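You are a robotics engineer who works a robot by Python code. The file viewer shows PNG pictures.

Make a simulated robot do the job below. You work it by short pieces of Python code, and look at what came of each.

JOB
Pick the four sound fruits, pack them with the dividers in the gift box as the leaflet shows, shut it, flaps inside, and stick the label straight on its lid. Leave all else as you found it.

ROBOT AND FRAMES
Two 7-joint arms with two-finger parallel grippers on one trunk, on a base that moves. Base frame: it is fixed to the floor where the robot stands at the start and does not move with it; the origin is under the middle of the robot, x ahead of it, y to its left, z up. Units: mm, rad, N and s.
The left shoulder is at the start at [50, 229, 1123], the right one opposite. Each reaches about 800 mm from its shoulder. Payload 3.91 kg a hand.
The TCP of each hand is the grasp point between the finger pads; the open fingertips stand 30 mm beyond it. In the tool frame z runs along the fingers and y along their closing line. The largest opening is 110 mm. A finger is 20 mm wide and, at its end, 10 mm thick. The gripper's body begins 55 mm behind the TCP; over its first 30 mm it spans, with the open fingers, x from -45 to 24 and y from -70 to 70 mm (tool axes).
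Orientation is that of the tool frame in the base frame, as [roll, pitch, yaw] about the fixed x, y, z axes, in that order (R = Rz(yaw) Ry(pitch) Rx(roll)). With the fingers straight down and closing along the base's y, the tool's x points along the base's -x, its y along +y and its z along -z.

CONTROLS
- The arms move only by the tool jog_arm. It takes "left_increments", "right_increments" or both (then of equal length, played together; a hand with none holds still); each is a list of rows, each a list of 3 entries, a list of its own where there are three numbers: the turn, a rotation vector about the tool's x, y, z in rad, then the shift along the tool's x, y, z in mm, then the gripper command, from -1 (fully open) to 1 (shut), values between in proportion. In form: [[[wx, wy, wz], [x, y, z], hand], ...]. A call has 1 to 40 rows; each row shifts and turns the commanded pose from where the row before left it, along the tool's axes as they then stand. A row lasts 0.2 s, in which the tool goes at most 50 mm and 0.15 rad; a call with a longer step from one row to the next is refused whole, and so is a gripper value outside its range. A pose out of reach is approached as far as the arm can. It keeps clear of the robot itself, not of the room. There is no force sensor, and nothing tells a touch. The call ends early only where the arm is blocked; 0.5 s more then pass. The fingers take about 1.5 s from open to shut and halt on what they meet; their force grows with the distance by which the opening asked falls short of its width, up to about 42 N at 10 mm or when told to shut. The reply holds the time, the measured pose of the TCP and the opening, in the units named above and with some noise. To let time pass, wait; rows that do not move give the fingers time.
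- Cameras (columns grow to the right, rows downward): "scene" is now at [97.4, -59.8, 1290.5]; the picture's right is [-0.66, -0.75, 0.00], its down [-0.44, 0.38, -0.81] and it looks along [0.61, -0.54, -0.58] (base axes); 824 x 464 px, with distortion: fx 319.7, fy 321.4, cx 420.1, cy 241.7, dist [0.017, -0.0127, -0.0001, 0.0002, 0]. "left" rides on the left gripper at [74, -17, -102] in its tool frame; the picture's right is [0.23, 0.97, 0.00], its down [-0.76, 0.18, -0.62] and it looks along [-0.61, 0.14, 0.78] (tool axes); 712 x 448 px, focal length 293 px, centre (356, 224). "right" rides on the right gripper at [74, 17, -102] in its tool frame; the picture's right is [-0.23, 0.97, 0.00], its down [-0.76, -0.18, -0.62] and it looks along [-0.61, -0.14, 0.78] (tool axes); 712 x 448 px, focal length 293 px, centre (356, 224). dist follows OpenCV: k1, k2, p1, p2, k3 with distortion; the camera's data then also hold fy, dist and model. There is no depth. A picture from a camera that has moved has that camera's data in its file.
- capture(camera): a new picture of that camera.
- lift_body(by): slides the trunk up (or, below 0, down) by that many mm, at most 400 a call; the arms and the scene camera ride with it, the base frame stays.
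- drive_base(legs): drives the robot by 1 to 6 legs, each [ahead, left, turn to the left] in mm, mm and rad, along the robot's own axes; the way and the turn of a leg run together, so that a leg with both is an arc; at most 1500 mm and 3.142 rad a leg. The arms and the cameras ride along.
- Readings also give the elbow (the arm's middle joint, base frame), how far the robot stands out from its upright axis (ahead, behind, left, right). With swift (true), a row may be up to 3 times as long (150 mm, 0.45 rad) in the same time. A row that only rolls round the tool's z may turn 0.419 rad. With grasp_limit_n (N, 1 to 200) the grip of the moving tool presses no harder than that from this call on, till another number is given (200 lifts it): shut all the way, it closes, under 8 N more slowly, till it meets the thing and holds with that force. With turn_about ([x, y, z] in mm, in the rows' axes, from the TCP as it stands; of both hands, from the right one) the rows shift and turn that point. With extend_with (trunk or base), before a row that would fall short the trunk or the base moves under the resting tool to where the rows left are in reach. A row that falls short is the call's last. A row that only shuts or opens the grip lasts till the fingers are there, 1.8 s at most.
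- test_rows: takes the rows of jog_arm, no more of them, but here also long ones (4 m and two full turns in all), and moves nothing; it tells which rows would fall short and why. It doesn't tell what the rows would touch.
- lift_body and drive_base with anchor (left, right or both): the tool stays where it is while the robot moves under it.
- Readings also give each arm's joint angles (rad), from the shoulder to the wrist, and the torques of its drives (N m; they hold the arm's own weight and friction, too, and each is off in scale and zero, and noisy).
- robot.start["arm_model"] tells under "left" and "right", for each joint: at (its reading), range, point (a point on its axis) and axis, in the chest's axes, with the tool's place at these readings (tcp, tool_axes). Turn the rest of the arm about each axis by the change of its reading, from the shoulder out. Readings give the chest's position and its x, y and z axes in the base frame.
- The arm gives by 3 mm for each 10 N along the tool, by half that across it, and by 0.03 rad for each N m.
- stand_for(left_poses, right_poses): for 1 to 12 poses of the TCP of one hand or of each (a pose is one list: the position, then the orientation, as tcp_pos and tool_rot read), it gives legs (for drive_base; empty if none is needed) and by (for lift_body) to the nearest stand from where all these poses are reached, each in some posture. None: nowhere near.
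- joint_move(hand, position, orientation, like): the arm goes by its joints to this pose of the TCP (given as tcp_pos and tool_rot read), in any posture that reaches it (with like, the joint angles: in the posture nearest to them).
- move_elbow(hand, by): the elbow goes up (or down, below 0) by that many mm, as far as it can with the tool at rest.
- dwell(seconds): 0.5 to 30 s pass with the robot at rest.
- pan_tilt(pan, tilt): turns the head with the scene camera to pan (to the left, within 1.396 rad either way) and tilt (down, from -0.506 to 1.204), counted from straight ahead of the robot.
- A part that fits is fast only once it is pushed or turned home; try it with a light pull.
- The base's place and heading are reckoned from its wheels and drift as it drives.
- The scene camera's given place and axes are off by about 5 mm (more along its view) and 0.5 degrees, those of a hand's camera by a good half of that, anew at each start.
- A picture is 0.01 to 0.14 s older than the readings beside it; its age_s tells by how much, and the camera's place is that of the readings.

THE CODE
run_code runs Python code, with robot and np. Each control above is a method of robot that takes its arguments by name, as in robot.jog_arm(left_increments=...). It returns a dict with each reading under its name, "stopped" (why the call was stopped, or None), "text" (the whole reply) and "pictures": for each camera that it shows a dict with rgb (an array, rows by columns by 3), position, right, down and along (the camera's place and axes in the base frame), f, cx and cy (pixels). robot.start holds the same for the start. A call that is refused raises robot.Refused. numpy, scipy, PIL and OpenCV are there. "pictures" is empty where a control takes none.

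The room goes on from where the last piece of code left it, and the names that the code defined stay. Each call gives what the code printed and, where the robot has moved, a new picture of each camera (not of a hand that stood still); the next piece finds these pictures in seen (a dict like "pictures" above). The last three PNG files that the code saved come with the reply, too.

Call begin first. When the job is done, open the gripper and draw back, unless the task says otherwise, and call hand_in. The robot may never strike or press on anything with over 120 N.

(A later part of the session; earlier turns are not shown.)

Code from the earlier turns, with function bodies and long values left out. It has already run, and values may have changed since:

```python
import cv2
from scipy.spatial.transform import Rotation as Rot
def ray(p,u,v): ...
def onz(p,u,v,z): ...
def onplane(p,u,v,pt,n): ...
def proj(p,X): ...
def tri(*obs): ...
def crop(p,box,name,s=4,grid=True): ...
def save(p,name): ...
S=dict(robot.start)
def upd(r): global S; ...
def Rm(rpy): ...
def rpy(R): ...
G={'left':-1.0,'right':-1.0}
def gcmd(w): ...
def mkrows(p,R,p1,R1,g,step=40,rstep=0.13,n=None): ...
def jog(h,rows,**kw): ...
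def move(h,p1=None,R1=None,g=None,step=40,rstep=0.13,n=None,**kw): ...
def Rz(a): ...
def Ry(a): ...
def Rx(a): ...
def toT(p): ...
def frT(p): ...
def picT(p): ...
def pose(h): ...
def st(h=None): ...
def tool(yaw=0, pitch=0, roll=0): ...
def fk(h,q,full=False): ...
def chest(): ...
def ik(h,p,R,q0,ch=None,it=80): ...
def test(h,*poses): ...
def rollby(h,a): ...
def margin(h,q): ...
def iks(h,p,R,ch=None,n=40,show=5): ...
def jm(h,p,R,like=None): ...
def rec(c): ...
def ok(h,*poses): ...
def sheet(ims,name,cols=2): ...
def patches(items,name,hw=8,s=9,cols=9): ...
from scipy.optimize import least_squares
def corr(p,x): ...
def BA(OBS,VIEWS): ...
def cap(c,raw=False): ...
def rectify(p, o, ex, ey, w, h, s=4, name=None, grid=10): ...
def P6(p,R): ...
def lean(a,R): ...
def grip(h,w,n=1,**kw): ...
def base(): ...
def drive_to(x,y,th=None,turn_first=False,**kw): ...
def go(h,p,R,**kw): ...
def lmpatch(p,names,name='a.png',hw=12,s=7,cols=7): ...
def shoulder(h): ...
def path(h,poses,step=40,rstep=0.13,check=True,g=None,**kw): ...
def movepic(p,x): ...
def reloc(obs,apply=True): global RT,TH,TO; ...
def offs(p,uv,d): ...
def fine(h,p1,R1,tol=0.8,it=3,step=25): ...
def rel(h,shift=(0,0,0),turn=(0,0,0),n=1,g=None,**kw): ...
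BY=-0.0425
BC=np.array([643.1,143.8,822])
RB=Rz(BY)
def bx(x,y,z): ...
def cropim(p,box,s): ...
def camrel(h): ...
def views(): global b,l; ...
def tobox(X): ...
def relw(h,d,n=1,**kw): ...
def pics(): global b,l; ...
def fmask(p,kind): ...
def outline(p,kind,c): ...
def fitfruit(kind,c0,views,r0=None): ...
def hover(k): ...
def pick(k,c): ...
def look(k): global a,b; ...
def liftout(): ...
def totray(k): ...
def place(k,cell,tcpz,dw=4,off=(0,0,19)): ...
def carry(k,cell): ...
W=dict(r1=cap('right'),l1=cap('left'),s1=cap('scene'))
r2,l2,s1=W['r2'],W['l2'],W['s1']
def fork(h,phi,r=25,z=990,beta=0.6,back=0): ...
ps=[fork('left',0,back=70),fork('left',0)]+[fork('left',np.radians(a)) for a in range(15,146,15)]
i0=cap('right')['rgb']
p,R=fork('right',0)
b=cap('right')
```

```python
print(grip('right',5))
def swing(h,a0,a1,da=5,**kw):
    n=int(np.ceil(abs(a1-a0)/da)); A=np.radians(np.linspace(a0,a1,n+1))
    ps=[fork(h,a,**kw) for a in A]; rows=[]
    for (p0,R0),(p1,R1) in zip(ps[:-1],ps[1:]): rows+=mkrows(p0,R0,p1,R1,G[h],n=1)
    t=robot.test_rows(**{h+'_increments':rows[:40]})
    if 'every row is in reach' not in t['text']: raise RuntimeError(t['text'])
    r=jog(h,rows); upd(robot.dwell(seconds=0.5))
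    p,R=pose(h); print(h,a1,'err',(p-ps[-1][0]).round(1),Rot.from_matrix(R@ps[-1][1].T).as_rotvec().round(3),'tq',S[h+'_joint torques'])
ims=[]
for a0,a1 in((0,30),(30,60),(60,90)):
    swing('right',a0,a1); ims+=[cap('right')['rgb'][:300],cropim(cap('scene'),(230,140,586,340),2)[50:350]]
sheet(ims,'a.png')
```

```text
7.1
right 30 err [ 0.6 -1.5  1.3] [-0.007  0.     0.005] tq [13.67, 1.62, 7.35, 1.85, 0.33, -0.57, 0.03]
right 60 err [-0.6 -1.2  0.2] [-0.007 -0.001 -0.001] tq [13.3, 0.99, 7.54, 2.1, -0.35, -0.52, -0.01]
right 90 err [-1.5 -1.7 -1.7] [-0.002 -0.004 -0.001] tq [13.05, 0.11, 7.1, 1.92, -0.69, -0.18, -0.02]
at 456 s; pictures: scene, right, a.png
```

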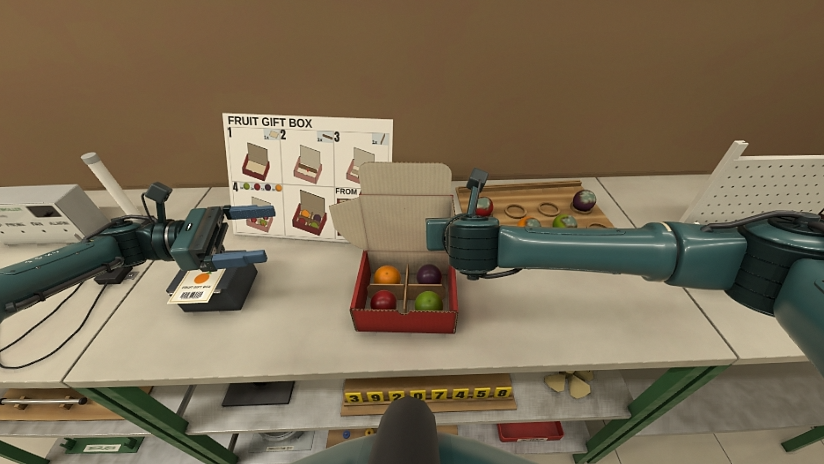

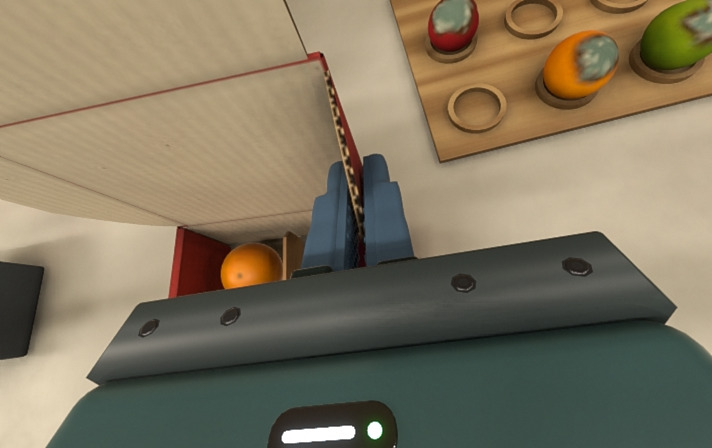

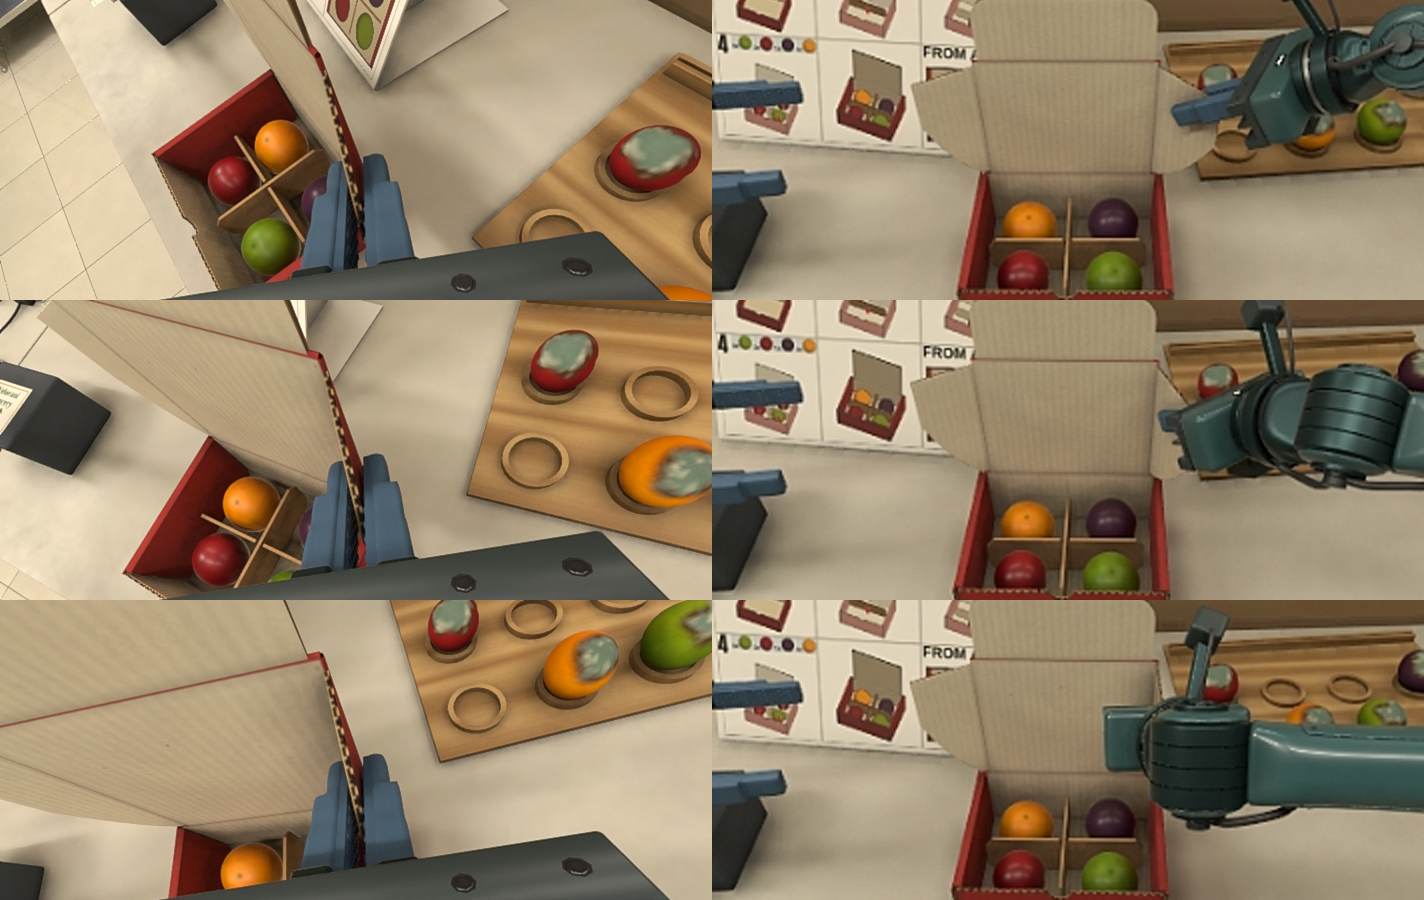

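```python
def redness(p):
    r,g,bb=[p['rgb'][...,i].astype(np.float32) for i in range(3)]
    return (r-g)/(r+g+10)
from scipy.ndimage import map_coordinates
def boxfit(pics,apply=True,show=False):
    global BC,BY,RB
    E=[((-77.7,-92,822.5),(-77.7,92,822.5)),((-70,99.2,896.5),(65,99.2,896.5)),((-70,-99.2,896.5),(65,-99.2,896.5)),((-70,99.2,822.5),(65,99.2,822.5)),((-70,-99.2,822.5),(65,-99.2,822.5))]
    x=np.array([BC[0],BC[1],BY])
    W_=lambda x,P: P@Rz(x[2]).T+[x[0],x[1],0]
    for rng_ in (9,4,2.5):
        M=[]
        for p in pics:
            Rd=cv2.GaussianBlur(redness(p),(0,0),0.6); cb=Rz(-x[2])@(p['position']-[x[0],x[1],0])
            sc=1 if p['cam']=='scene' else 2
            for i,(A,B_) in enumerate(E):
                if i==0 and cb[0]>-90: continue
                if i==1 and cb[1]>99 or i==2 and cb[1]<-99 or i==3 and cb[1]<105 or i==4 and cb[1]>-105: continue
                for t in np.linspace(0,1,14):
                    P=np.array(A)*(1-t)+np.array(B_)*t; uv=proj(p,W_(x,P)); d=proj(p,W_(x,P+(np.array(B_)-A)*0.01))-uv; n=np.array([-d[1],d[0]])/np.linalg.norm(d)
                    if (proj(p,W_(x,np.array([0,0,860.])))-uv)@n>0: n=-n
                    if not(10<uv[0]<Rd.shape[1]-10 and 10<uv[1]<Rd.shape[0]-10): continue
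                    s=np.arange(-rng_*sc,rng_*sc+.01,0.25); v=map_coordinates(Rd,[uv[1]+s*n[1],uv[0]+s*n[0]],order=1); g=-np.gradient(v); k=g.argmax()
                    if v[max(k-6,0)]>0.3 and v[min(k+7,len(s)-1)]<0.2 and 0<k<len(s)-1: M.append((p,P,uv+(s[k]-0.3)*n,n,i))
        f=lambda y:[(proj(p,W_(y,P))-uv)@n for p,P,uv,n,i in M]+list((y-x)*[.01,.01,1])
        r=least_squares(f,x,x_scale=[1,1,.01],loss='cauchy',f_scale=0.5); x=r.x
    print('box',x[:2].round(1),round(x[2],4),'n',np.bincount([m[4] for m in M]),'res',np.median(np.abs(r.fun)).round(2))
    if apply: BC=np.array([x[0],x[1],822]); BY=x[2]; RB=Rz(BY)
    return x
x0=boxfit([W['s1']],apply=False); boxfit([W['r2'],W['l2']],apply=False)
print(grip('right',70)); upd(robot.dwell(seconds=1.5))
a=cap('scene'); b=cap('right'); boxfit([a],apply=False)
```

```text
box [644.4 142.9] -0.0445 n [14 14 14] res 0.22
box [643.1 144.1] -0.046 n [ 0 14 14 14 14] res 1.31
70.1
box [647.7 147.4] -0.1085 n [14 14 10] res 0.19
at 459 s; pictures: scene, right
```

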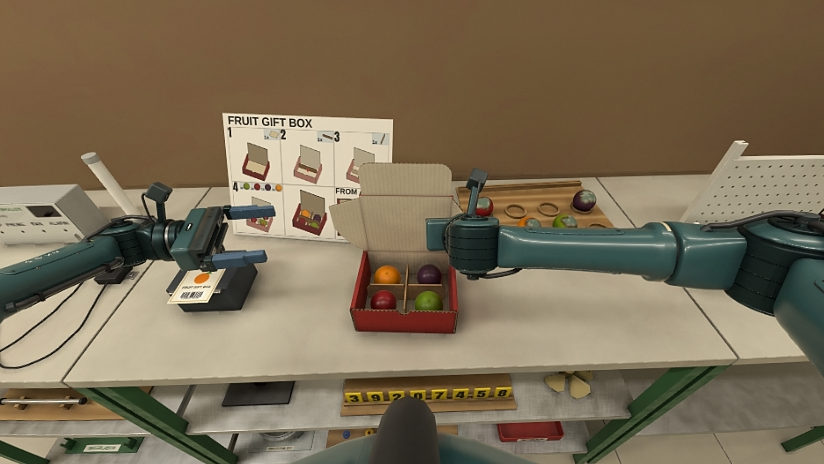

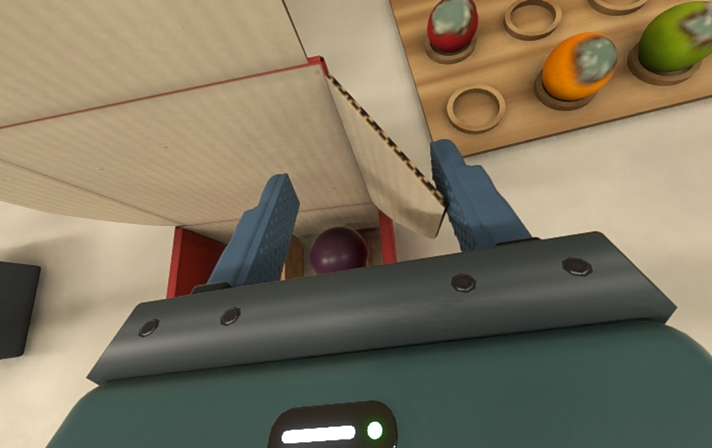

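```python
print(grip('right',110)); upd(robot.dwell(seconds=2))
a=cap('scene'); b=cap('right'); boxfit([a])
crop(b,(280,30,560,260),'a.png',4)
```

```text
109.9
box [647.7 147.5] -0.1085 n [14 14 10] res 0.16
at 462 s; pictures: scene, right, a.png
```

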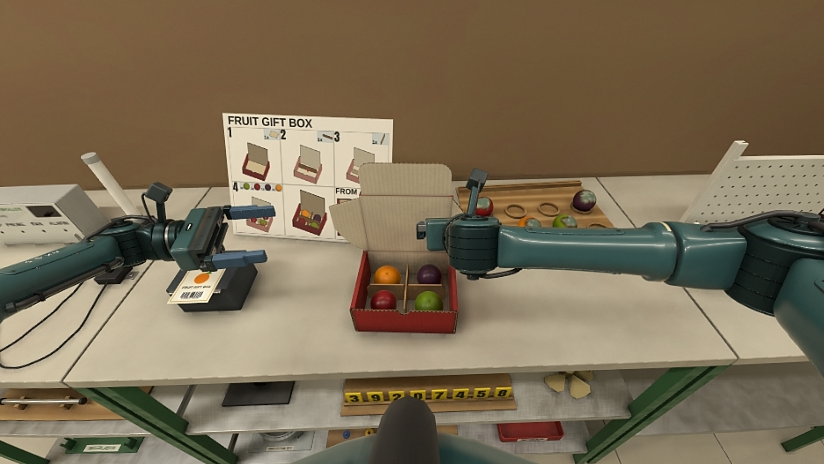

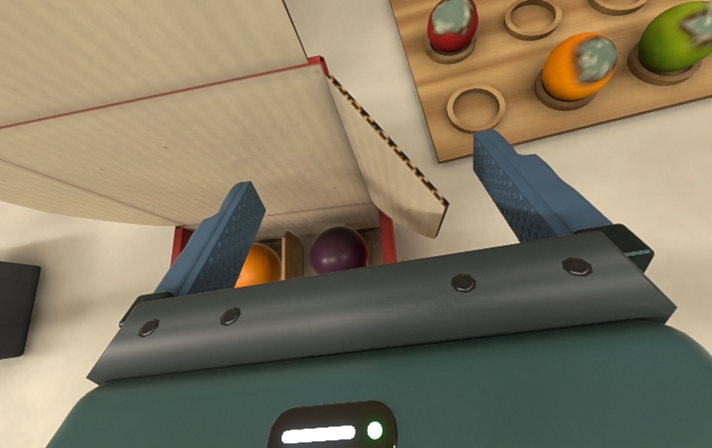

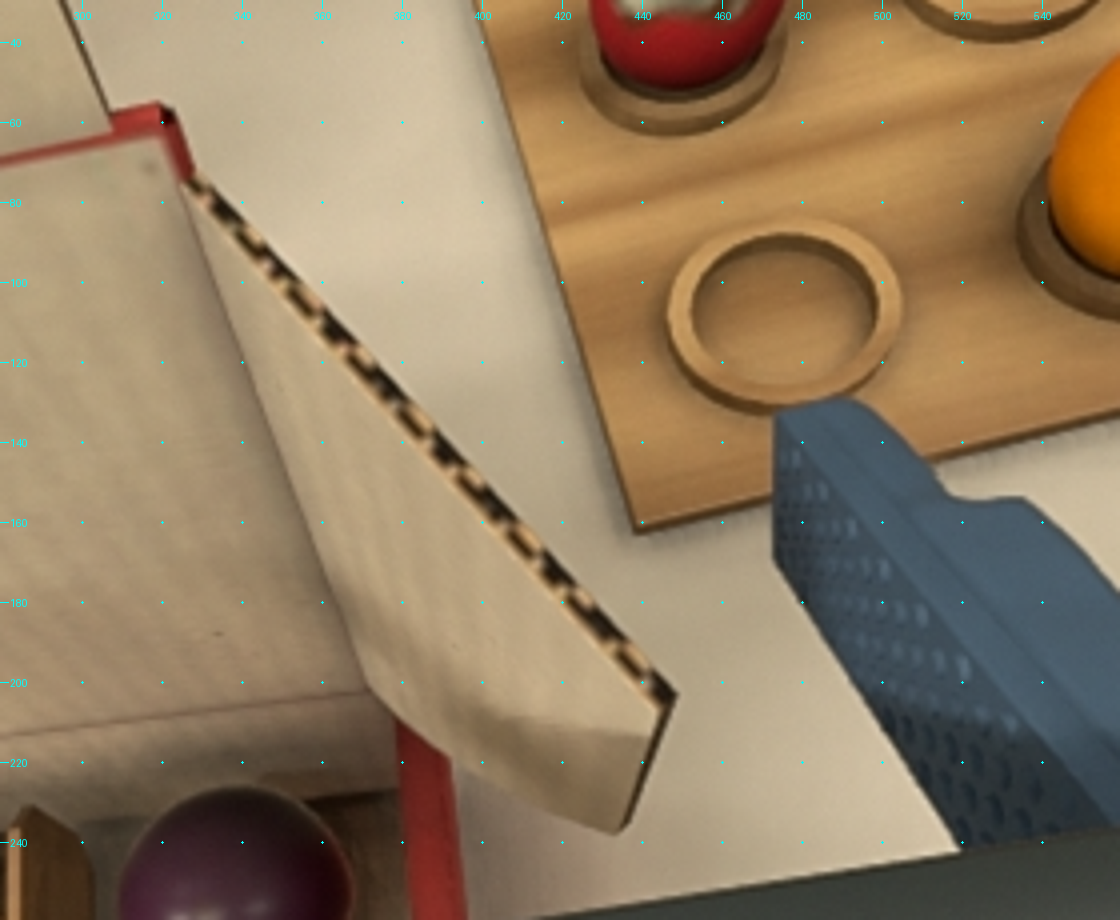

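```python
def flapang(p,root,tip,sg):
    A=tobox(onz(p,*root,1040)); B_=tobox(onz(p,*tip,1016)); d=B_-A
    print('root',A.round(1),'tip',B_.round(1),'len',np.linalg.norm(d[:2]).round(1),'angle',np.degrees(np.arctan2(-d[0],sg*d[1])).round(1))
flapang(b,(327,76),(446,205),-1)
print(tobox(onz(b,319,62,1045.5)),tobox(onz(b,0,128,1045.5)))
```

```text
root [  69.4  -89.  1040. ] tip [  22.3 -127.1 1016. ] len 60.5 angle 51.0
[  70.603  -87.717 1045.5  ] [  70.397   53.406 1045.5  ]
at 462 s; pictures: none, as the robot has not moved
```

```python
def tq(h,n=6):
    T=[]
    for i in range(n): upd(robot.dwell(seconds=0.5)); T.append(S[h+'_joint torques'])
    return np.mean(T,0),np.std(T,0)
t0,sd=tq('right'); print(t0,sd)
c,Rc=chest(); _,_,pts,axs=fk('right',S['right_joint angles'],True); print('axis z comps',(axs@Rc.T)[:,2])
print(np.array([13.05,0.11,7.1,1.92,-0.69,-0.18,-0.02])-t0)
```

```text
[13.287  0.427  7.117  1.653 -0.777  0.09   0.012] [0.082 0.095 0.176 0.108 0.015 0.006 0.019]
axis z comps [ 0.    -0.957 -0.255  0.946 -0.131 -0.829 -0.559]
[-0.237 -0.317 -0.017  0.267  0.087 -0.27  -0.032]
at 465 s; pictures: scene
```

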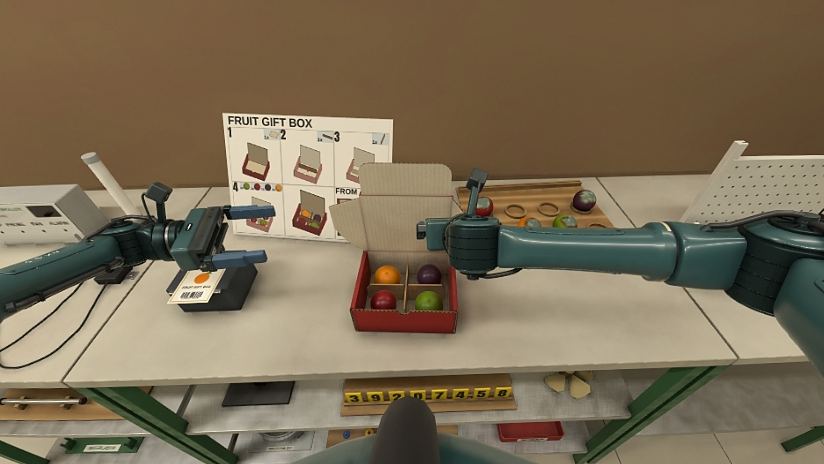

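```python
rel('right',(0,0,-70),n=3)
go('right',bx(-70,-260,1060),tool(0.9+BY,1.0,np.pi))
a=cap('scene'); boxfit([a])
grip('left',26)
p,R=fork('left',0,back=65); p=p+RB@[-5,0,0]
go('left',p,R); upd(robot.dwell(seconds=0.5)); l=cap('left'); st('left')
print('tip',tobox(tri((a,331,207),(l,*proj(l,bx(72,151,1016))))[0]), proj(l,bx(72,151,1016)), proj(a,bx(72,151,1016)))
crop(l,(260,0,480,220),'a.png',4); crop(a,(300,150,500,340),'b.png',5)
```

```text
box [647.6 147.6] -0.1045 n [14 14 14] res 0.2
left [ 740.8  328.4 1043.2] z [-0.087 -0.819 -0.567] y [-0.995  0.104  0.003] w 25.7 q [ 1.47  0.51 -1.74  0.57 -0.46  1.45 -1.72] el [ 461.  502. 1203.]
t 472.4 base [112.5 154.3] -0.063 chest [ 111.  160. 1237.] stopped None
tip [  73.838  149.59  1018.46 ] [359.164 162.885] [329.089 209.503]
at 472 s; pictures: scene, right, left, a.png, b.png
```

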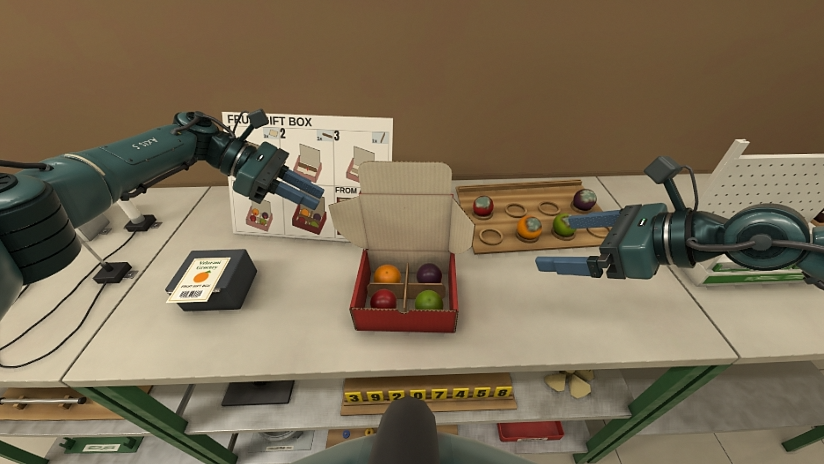

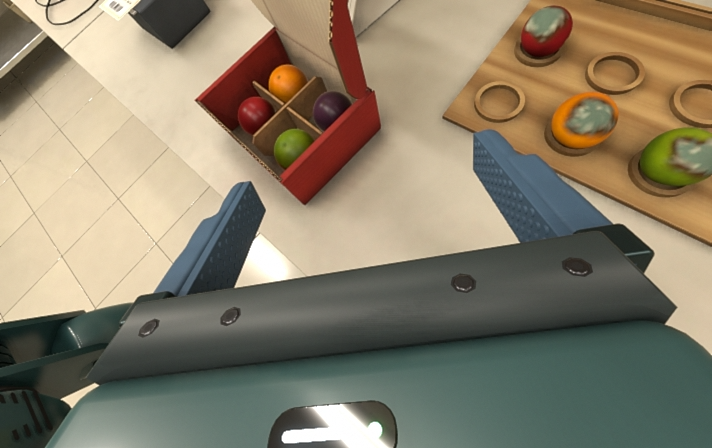

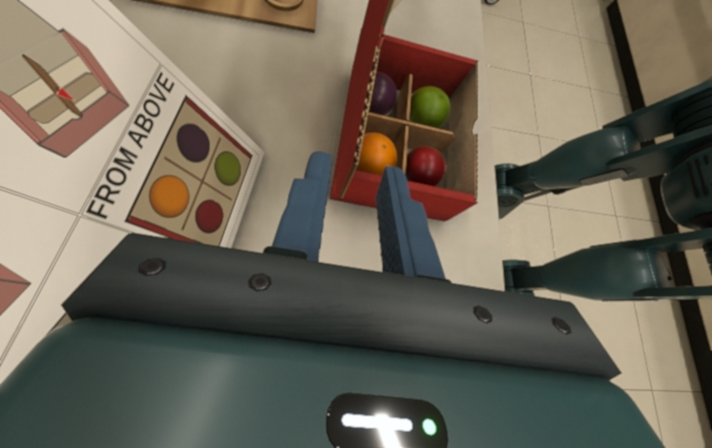

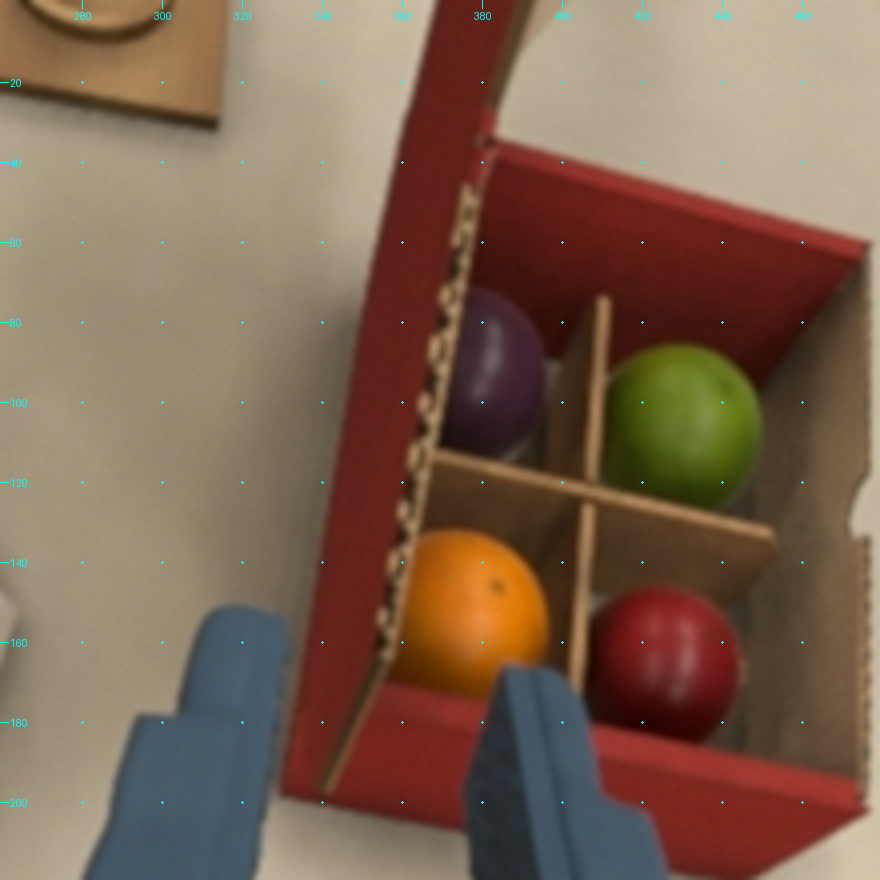

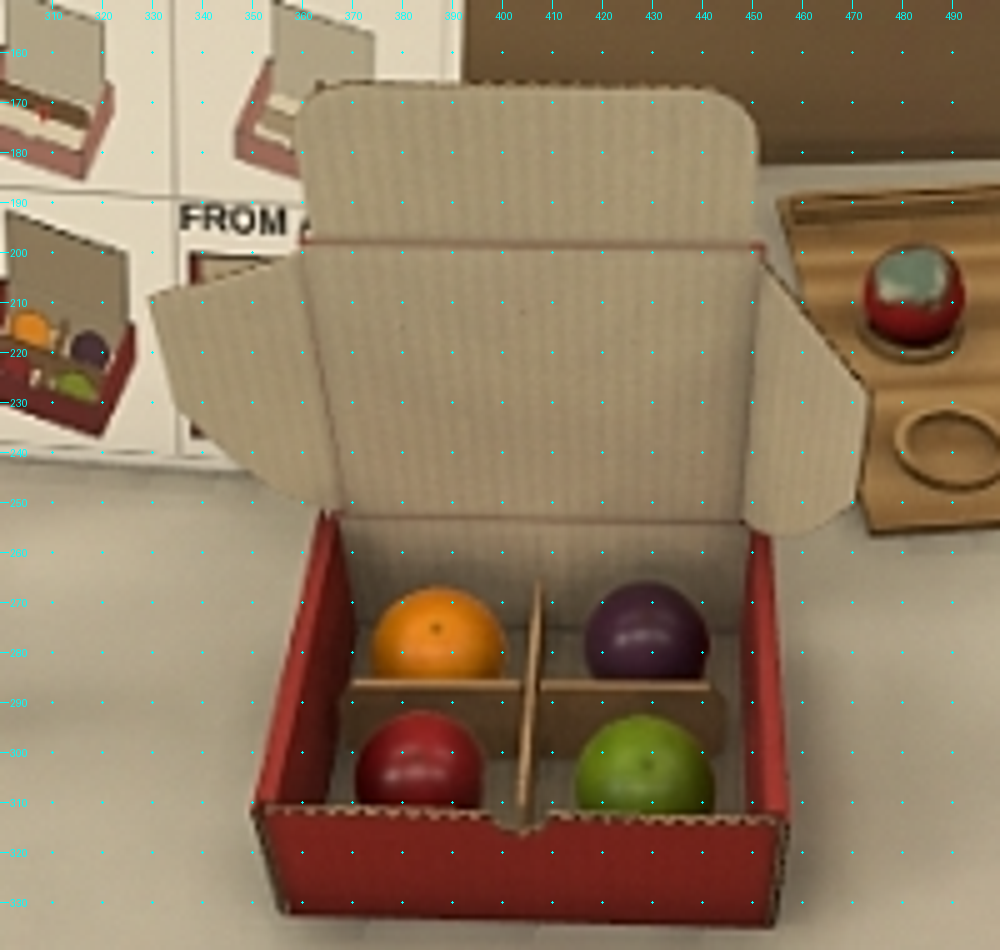

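```python
flapang(l,(376.5,46),(355.7,163.5),1)
CX=tobox(onz(l,376.5,46,1040))[0]; CX=76+(CX-76)*0.75; print(CX)
def fork(h,phi,r=25,z=990,beta=0.6,back=0):
    sg=-1 if h=='right' else 1
    d=np.array([-np.sin(phi),sg*np.cos(phi),0]); C=np.array([CX,sg*87.5,0])+r*d
    R=tool(BY-sg*(np.pi/2-phi),np.pi/2-beta,np.pi)
    return bx(C[0],C[1],z)-(30+back)*R[:,2],R
fine('left',*fork('left',0),tol=1.2,it=2,step=15); print(grip('left',8))
ims=[]
for a0,a1 in((0,30),(30,65),(65,98)):
    swing('left',a0,a1); a=cap('scene'); boxfit([a],apply=False); ims+=[cap('left')['rgb'][:300],cropim(a,(230,140,586,340),2)[50:350]]
sheet(ims,'a.png')
```

```text
root [  74.4   91.7 1040. ] tip [  73.9  151.8 1016. ] len 60.2 angle 0.4
74.7718320550413
fine left [ 1.1 -0.6  1.6] [ 0.005 -0.004  0.003] 1
7.5
left 30 err [-1.3 -0.4  0.1] [-0.006  0.002 -0.003] tq [13.15, -0.85, 6.19, 0.15, 0.73, -0.21, 0.3]
box [644.6 144.1] -0.0646 n [14 14 14] res 0.22
left 65 err [0.6 0.5 1.9] [-0.007  0.002 -0.002] tq [13.13, -1.45, 4.79, -1.04, -0.08, -0.31, 0.31]
box [645.3 140.3] -0.0503 n [14 14 14] res 0.22
left 98 err [-0.1  0.3  1.9] [-0.005  0.002 -0.005] tq [13.17, -0.63, 4.81, 0.17, -0.4, 0.12, 0.32]
box [645.8 137.9] -0.0428 n [14 13 14] res 0.25
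at 482 s; pictures: scene, left, a.png
```

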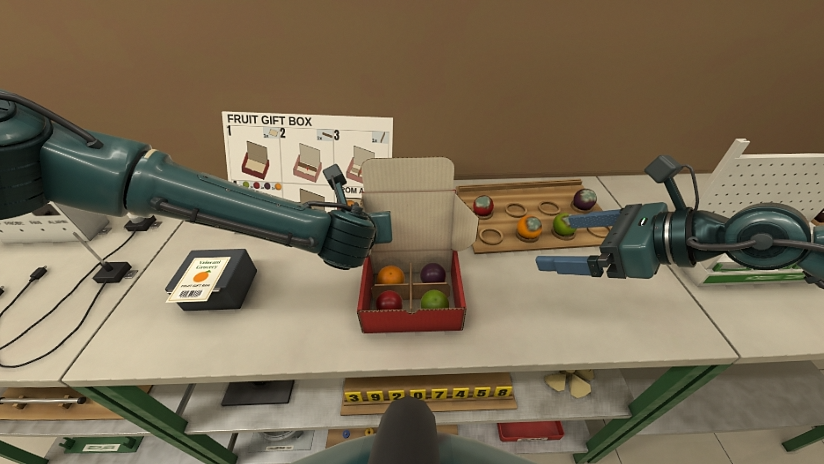

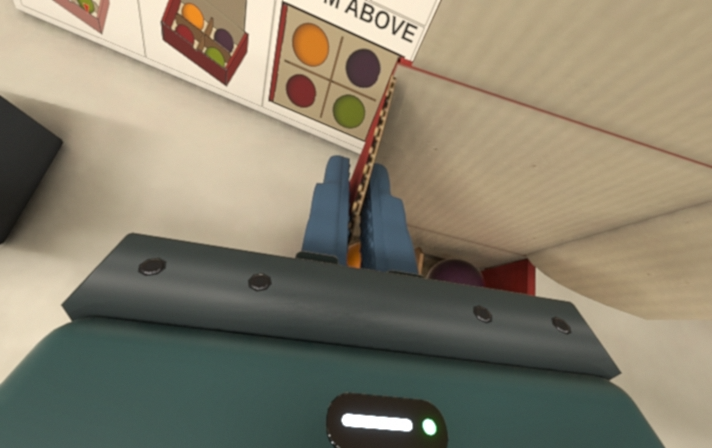

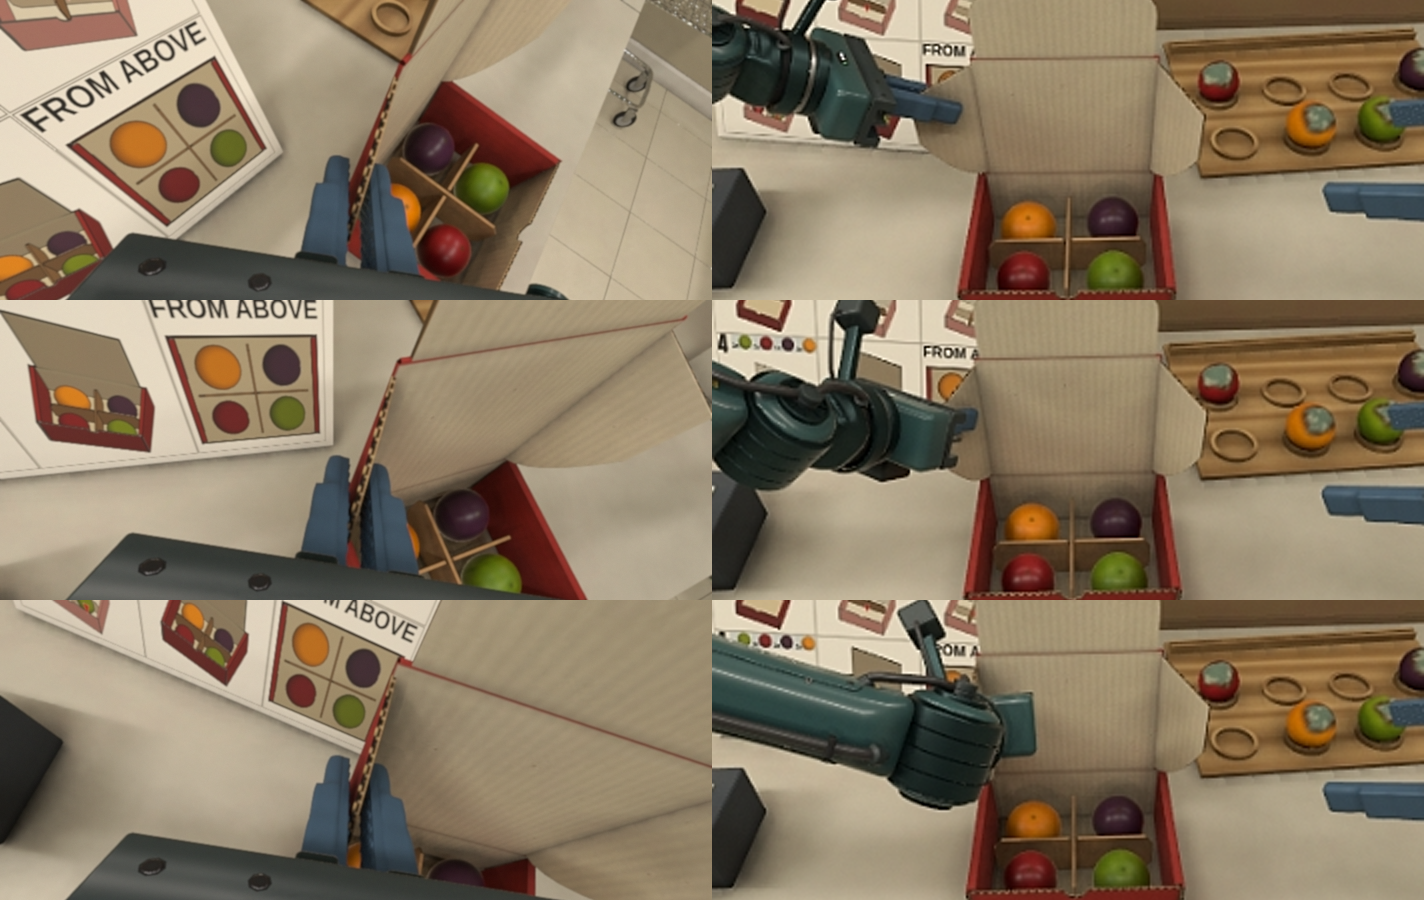

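```python
tl=np.array(S['left_joint torques']); print(tq('left',3)[0])
grip('left',50); grip('left',110); upd(robot.dwell(seconds=1.5)); print(tq('left',3)[0])
a=cap('scene'); boxfit([a]); l=cap('left'); crop(l,(200,20,480,260),'a.png',4)
```

```text
[12.877 -1.067  5.093  0.057 -0.45   0.017  0.297]
[13.193 -0.553  4.85  -0.17  -0.393 -0.187  0.287]
box [645.6 137.9] -0.0447 n [14 13 14] res 0.25
at 489 s; pictures: scene, left, a.png
```

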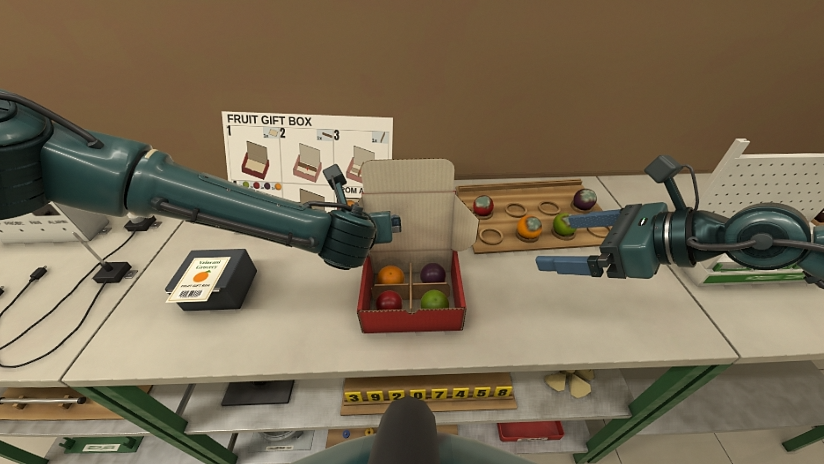

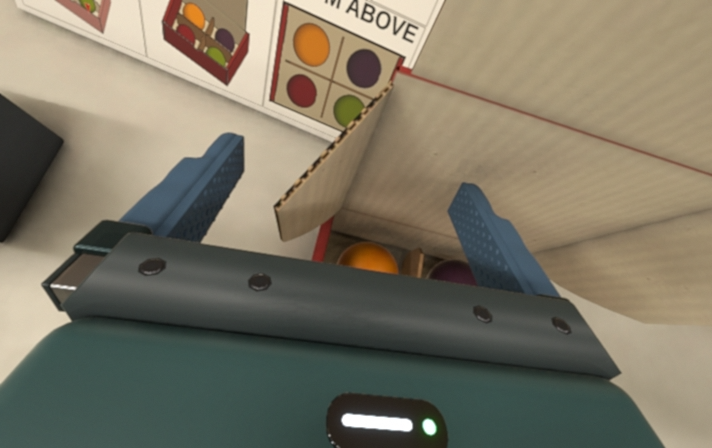

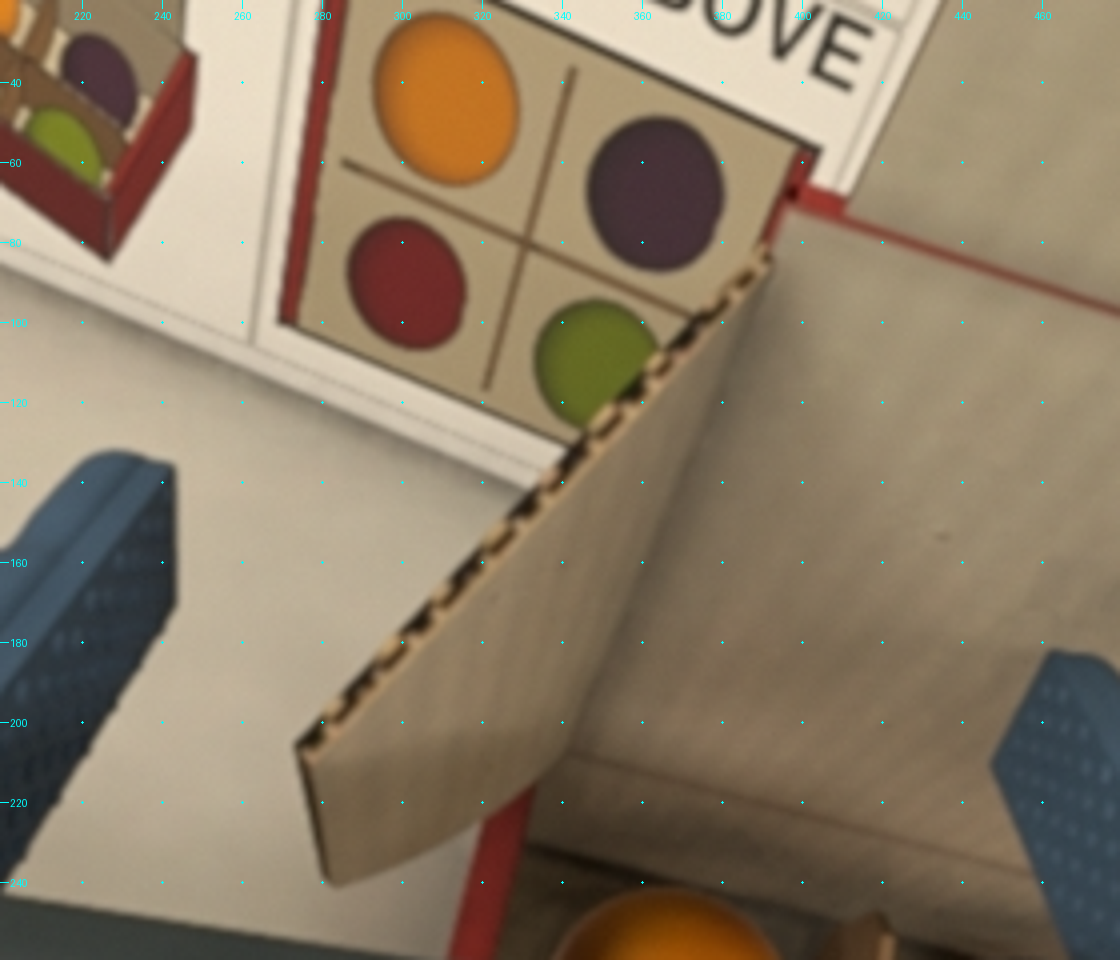

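```python
flapang(l,(391,82),(276,207),1); LX=tobox(onz(l,399,71,1045.5)); print(LX,tobox(onz(l,712,173,1045.5)))
rel('left',(0,0,-70),n=3)
go('left',bx(0,290,1030),tool(-1.4+BY,1.45,np.pi))
def tfork(psi,r=27,y=-35,beta=0.55,back=0):
    d=np.array([-np.sin(psi),0,np.cos(psi)]); C=np.array([TX,y,TZ])+r*d
    R=RB@Ry(-psi)@tool(np.pi/2,beta,np.pi)
    return bx(*C)-(30+back)*R[:,2],R
TX,TZ=80,1045.5
grip('right',26)
ps=[(bx(20,-180,1160),tool(1.2+BY,0.8,np.pi)),tfork(0,back=70),tfork(0)]+[tfork(np.radians(a)) for a in range(15,116,15)]
print(ok('right',*ps))
```

```text
root [  75.3   89.3 1040. ] tip [  23.3  119.8 1016. ] len 60.3 angle 59.7
[  75.794   88.141 1045.5  ] [  77.335  -53.042 1045.5  ]
True
at 498 s; pictures: scene, right, left
```

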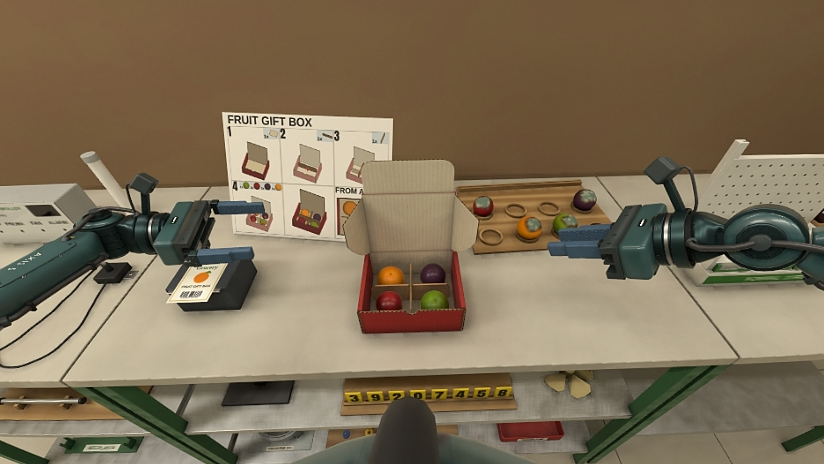

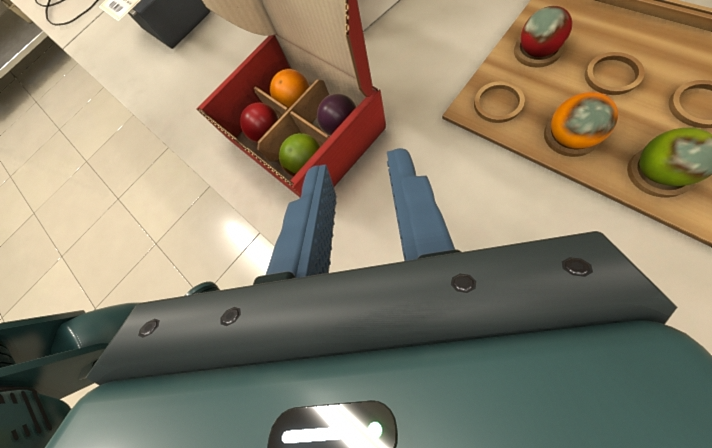

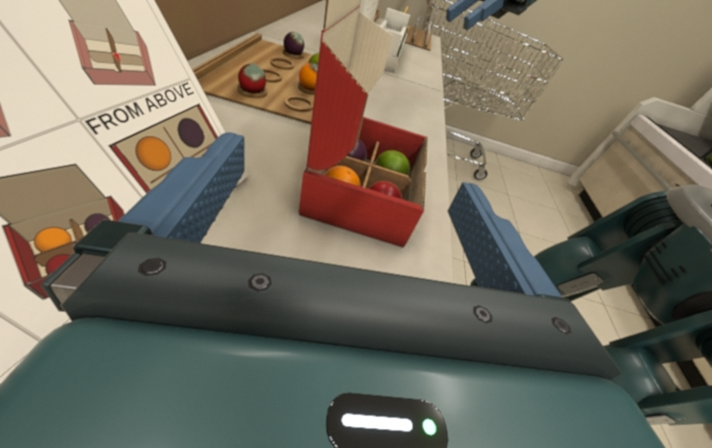

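```python
TX=77
path('right',[(bx(20,-180,1160),tool(1.2+BY,0.8,np.pi)),tfork(0,back=65)]); upd(robot.dwell(seconds=0.5)); st('right')
b=cap('right'); _=rectify(b,bx(0,0,1112),-RB[:,1],RB[:,0],(-100,100),(30,120),6,'a.png')
```

```text
right [ 719.9   48.7 1152.9] z [ 0.02   0.52  -0.854] y [ 0.999 -0.044 -0.004] w 25.5 q [ 1.76  0.3  -1.72  0.82 -0.89  1.37 -1.1 ] el [ 438. -163. 1295.]
t 501.2 base [112.5 154.3] -0.063 chest [ 112.  159. 1239.] stopped None
at 501 s; pictures: scene, right, a.png
```

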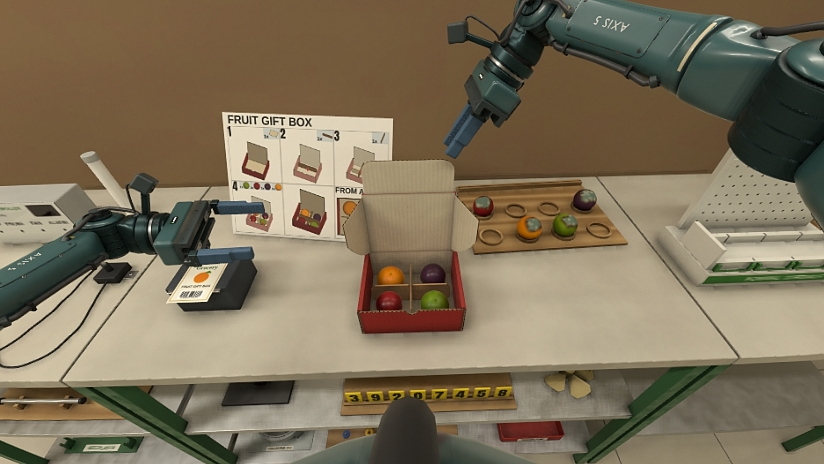

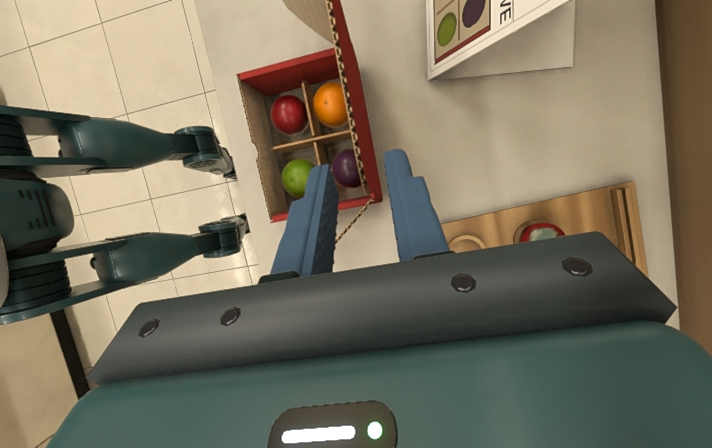

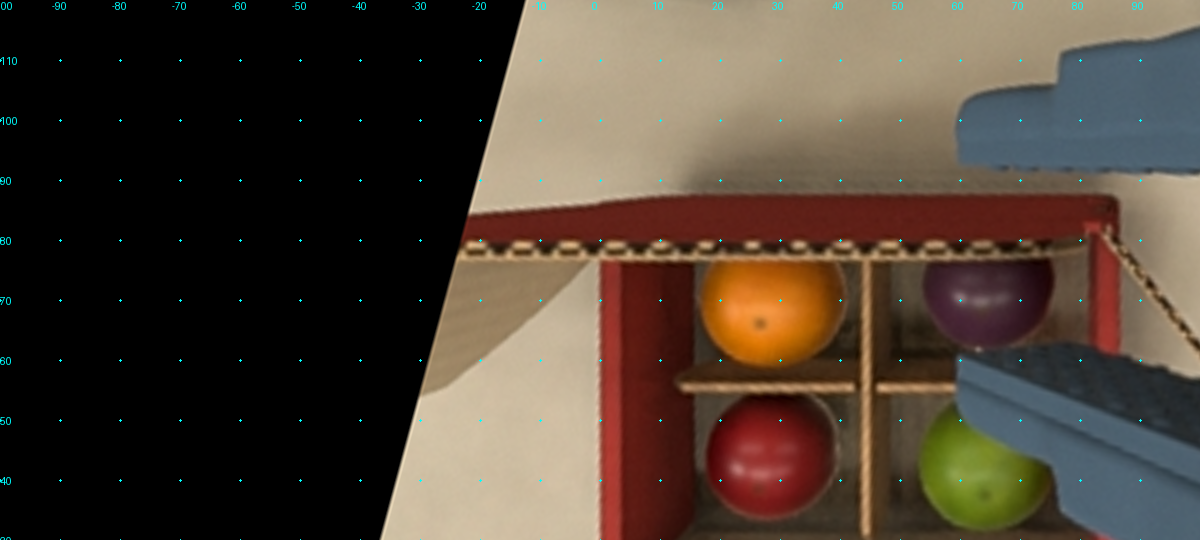

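```python
TX=77.5
fine('right',*tfork(0),tol=1.2,it=2,step=15); print(grip('right',6))
def swingf(h,f,a0,a1,da=5):
    n=int(np.ceil(abs(a1-a0)/da)); ps=[f(a) for a in np.radians(np.linspace(a0,a1,n+1))]; rows=[]
    for (p0,R0),(p1,R1) in zip(ps[:-1],ps[1:]): rows+=mkrows(p0,R0,p1,R1,G[h],n=1)
    t=robot.test_rows(**{h+'_increments':rows[:40]})
    if 'every row is in reach' not in t['text']: raise RuntimeError(t['text'])
    r=jog(h,rows); upd(robot.dwell(seconds=0.5))
    p,R=pose(h); print(h,a1,'err',(p-ps[-1][0]).round(1),Rot.from_matrix(R@ps[-1][1].T).as_rotvec().round(3),'tq',S[h+'_joint torques'])
def side(p,y=88,s=2.2): return rectify(p,bx(0,y,0),-RB[:,0],[0,0,1],(-120,180),(815,1090),s,grid=20)
ims=[]
for a0,a1 in((0,35),(35,70)):
    swingf('right',tfork,a0,a1); a=cap('scene'); boxfit([a],apply=False); ims+=[side(cap('left'))]
sheet(ims,'a.png')
```

```text
fine right [ 0.7 -0.3 -0.1] [-0.005  0.008  0.001] 1
6.7
right 35 err [0.5 1.8 0.9] [ 0.004 -0.001 -0.005] tq [13.45, 0.2, 6.29, -1.76, -0.25, -0.42, -0.1]
box [658.1 137.6] -0.0508 n [14 14 14] res 0.23
right 70 err [ 0.1  2.  -0.3] [0.    0.003 0.002] tq [11.03, 2.26, 6.18, 3.2, -0.53, -0.5, 0.05]
box [666.5 138. ] -0.051 n [14 13 14] res 0.24
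at 511 s; pictures: scene, right, a.png
```

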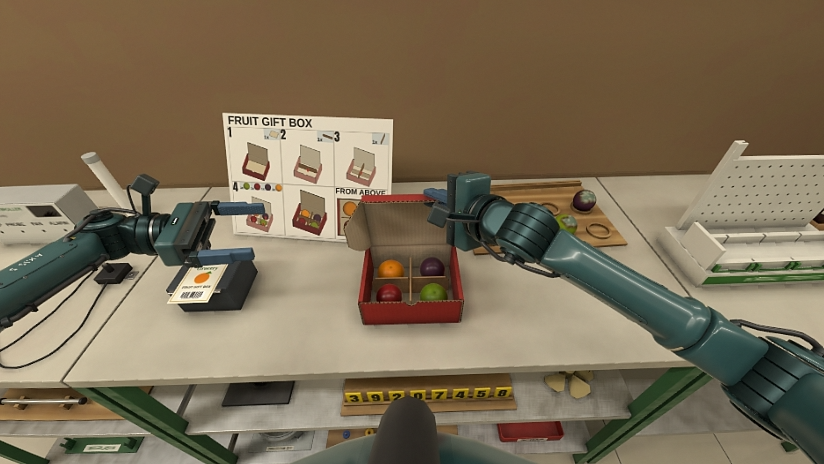

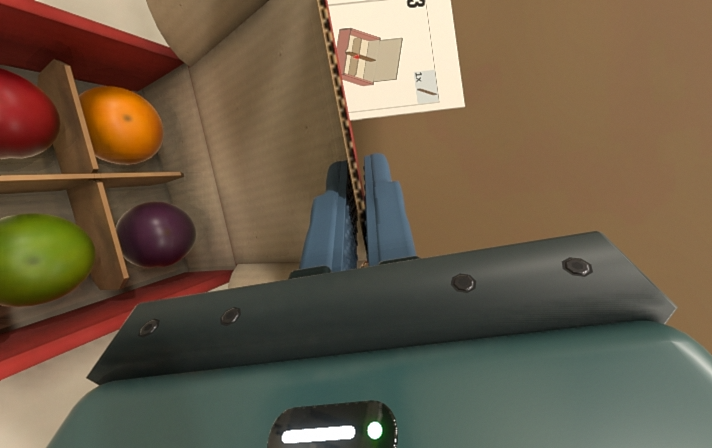

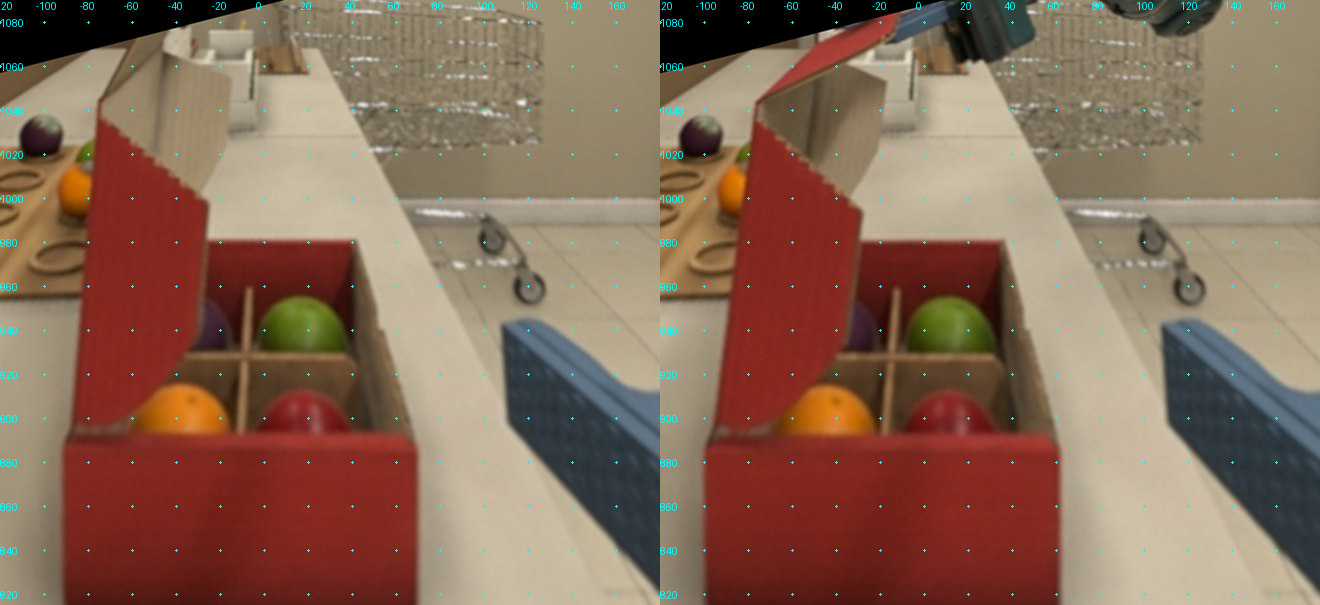

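```python
BCo,BYo,RBo=BC.copy(),BY,RB.copy()
a=cap('scene'); boxfit([a])
def wallpinch(h,back=0,y=52,z=880):
    sg=-1 if h=='right' else 1
    R=tool(BY-sg*np.pi/2,0.75,np.pi); return bx(-76.3,sg*y,z)-(30+back)*R[:,2],R
grip('left',18)
path('left',[(bx(-80,230,1000),tool(-1.5+BY,1.0,np.pi)),wallpinch('left',45)]); upd(robot.dwell(seconds=0.5)); st('left')
l=cap('left'); p,R=pose('left'); print('tip',tobox(p+30*R[:,2]))
_=rectify(l,bx(0,0,896),-RB[:,1],RB[:,0],(-110,40),(-120,-20),7,'a.png')
```

```text
box [666.6 138. ] -0.0504 n [14 13 14] res 0.19
left [594.8 245.4 936.7] z [-0.035 -0.679 -0.734] y [-0.999  0.054 -0.002] w 18.5 q [ 1.1   0.81 -1.43  1.59 -1.25  0.9  -1.06] el [ 395.  580. 1137.]
t 514.9 base [112.5 154.3] -0.063 chest [ 111.  159. 1241.] stopped None
tip [-77.159  83.264 914.688]
at 515 s; pictures: scene, left, a.png
```

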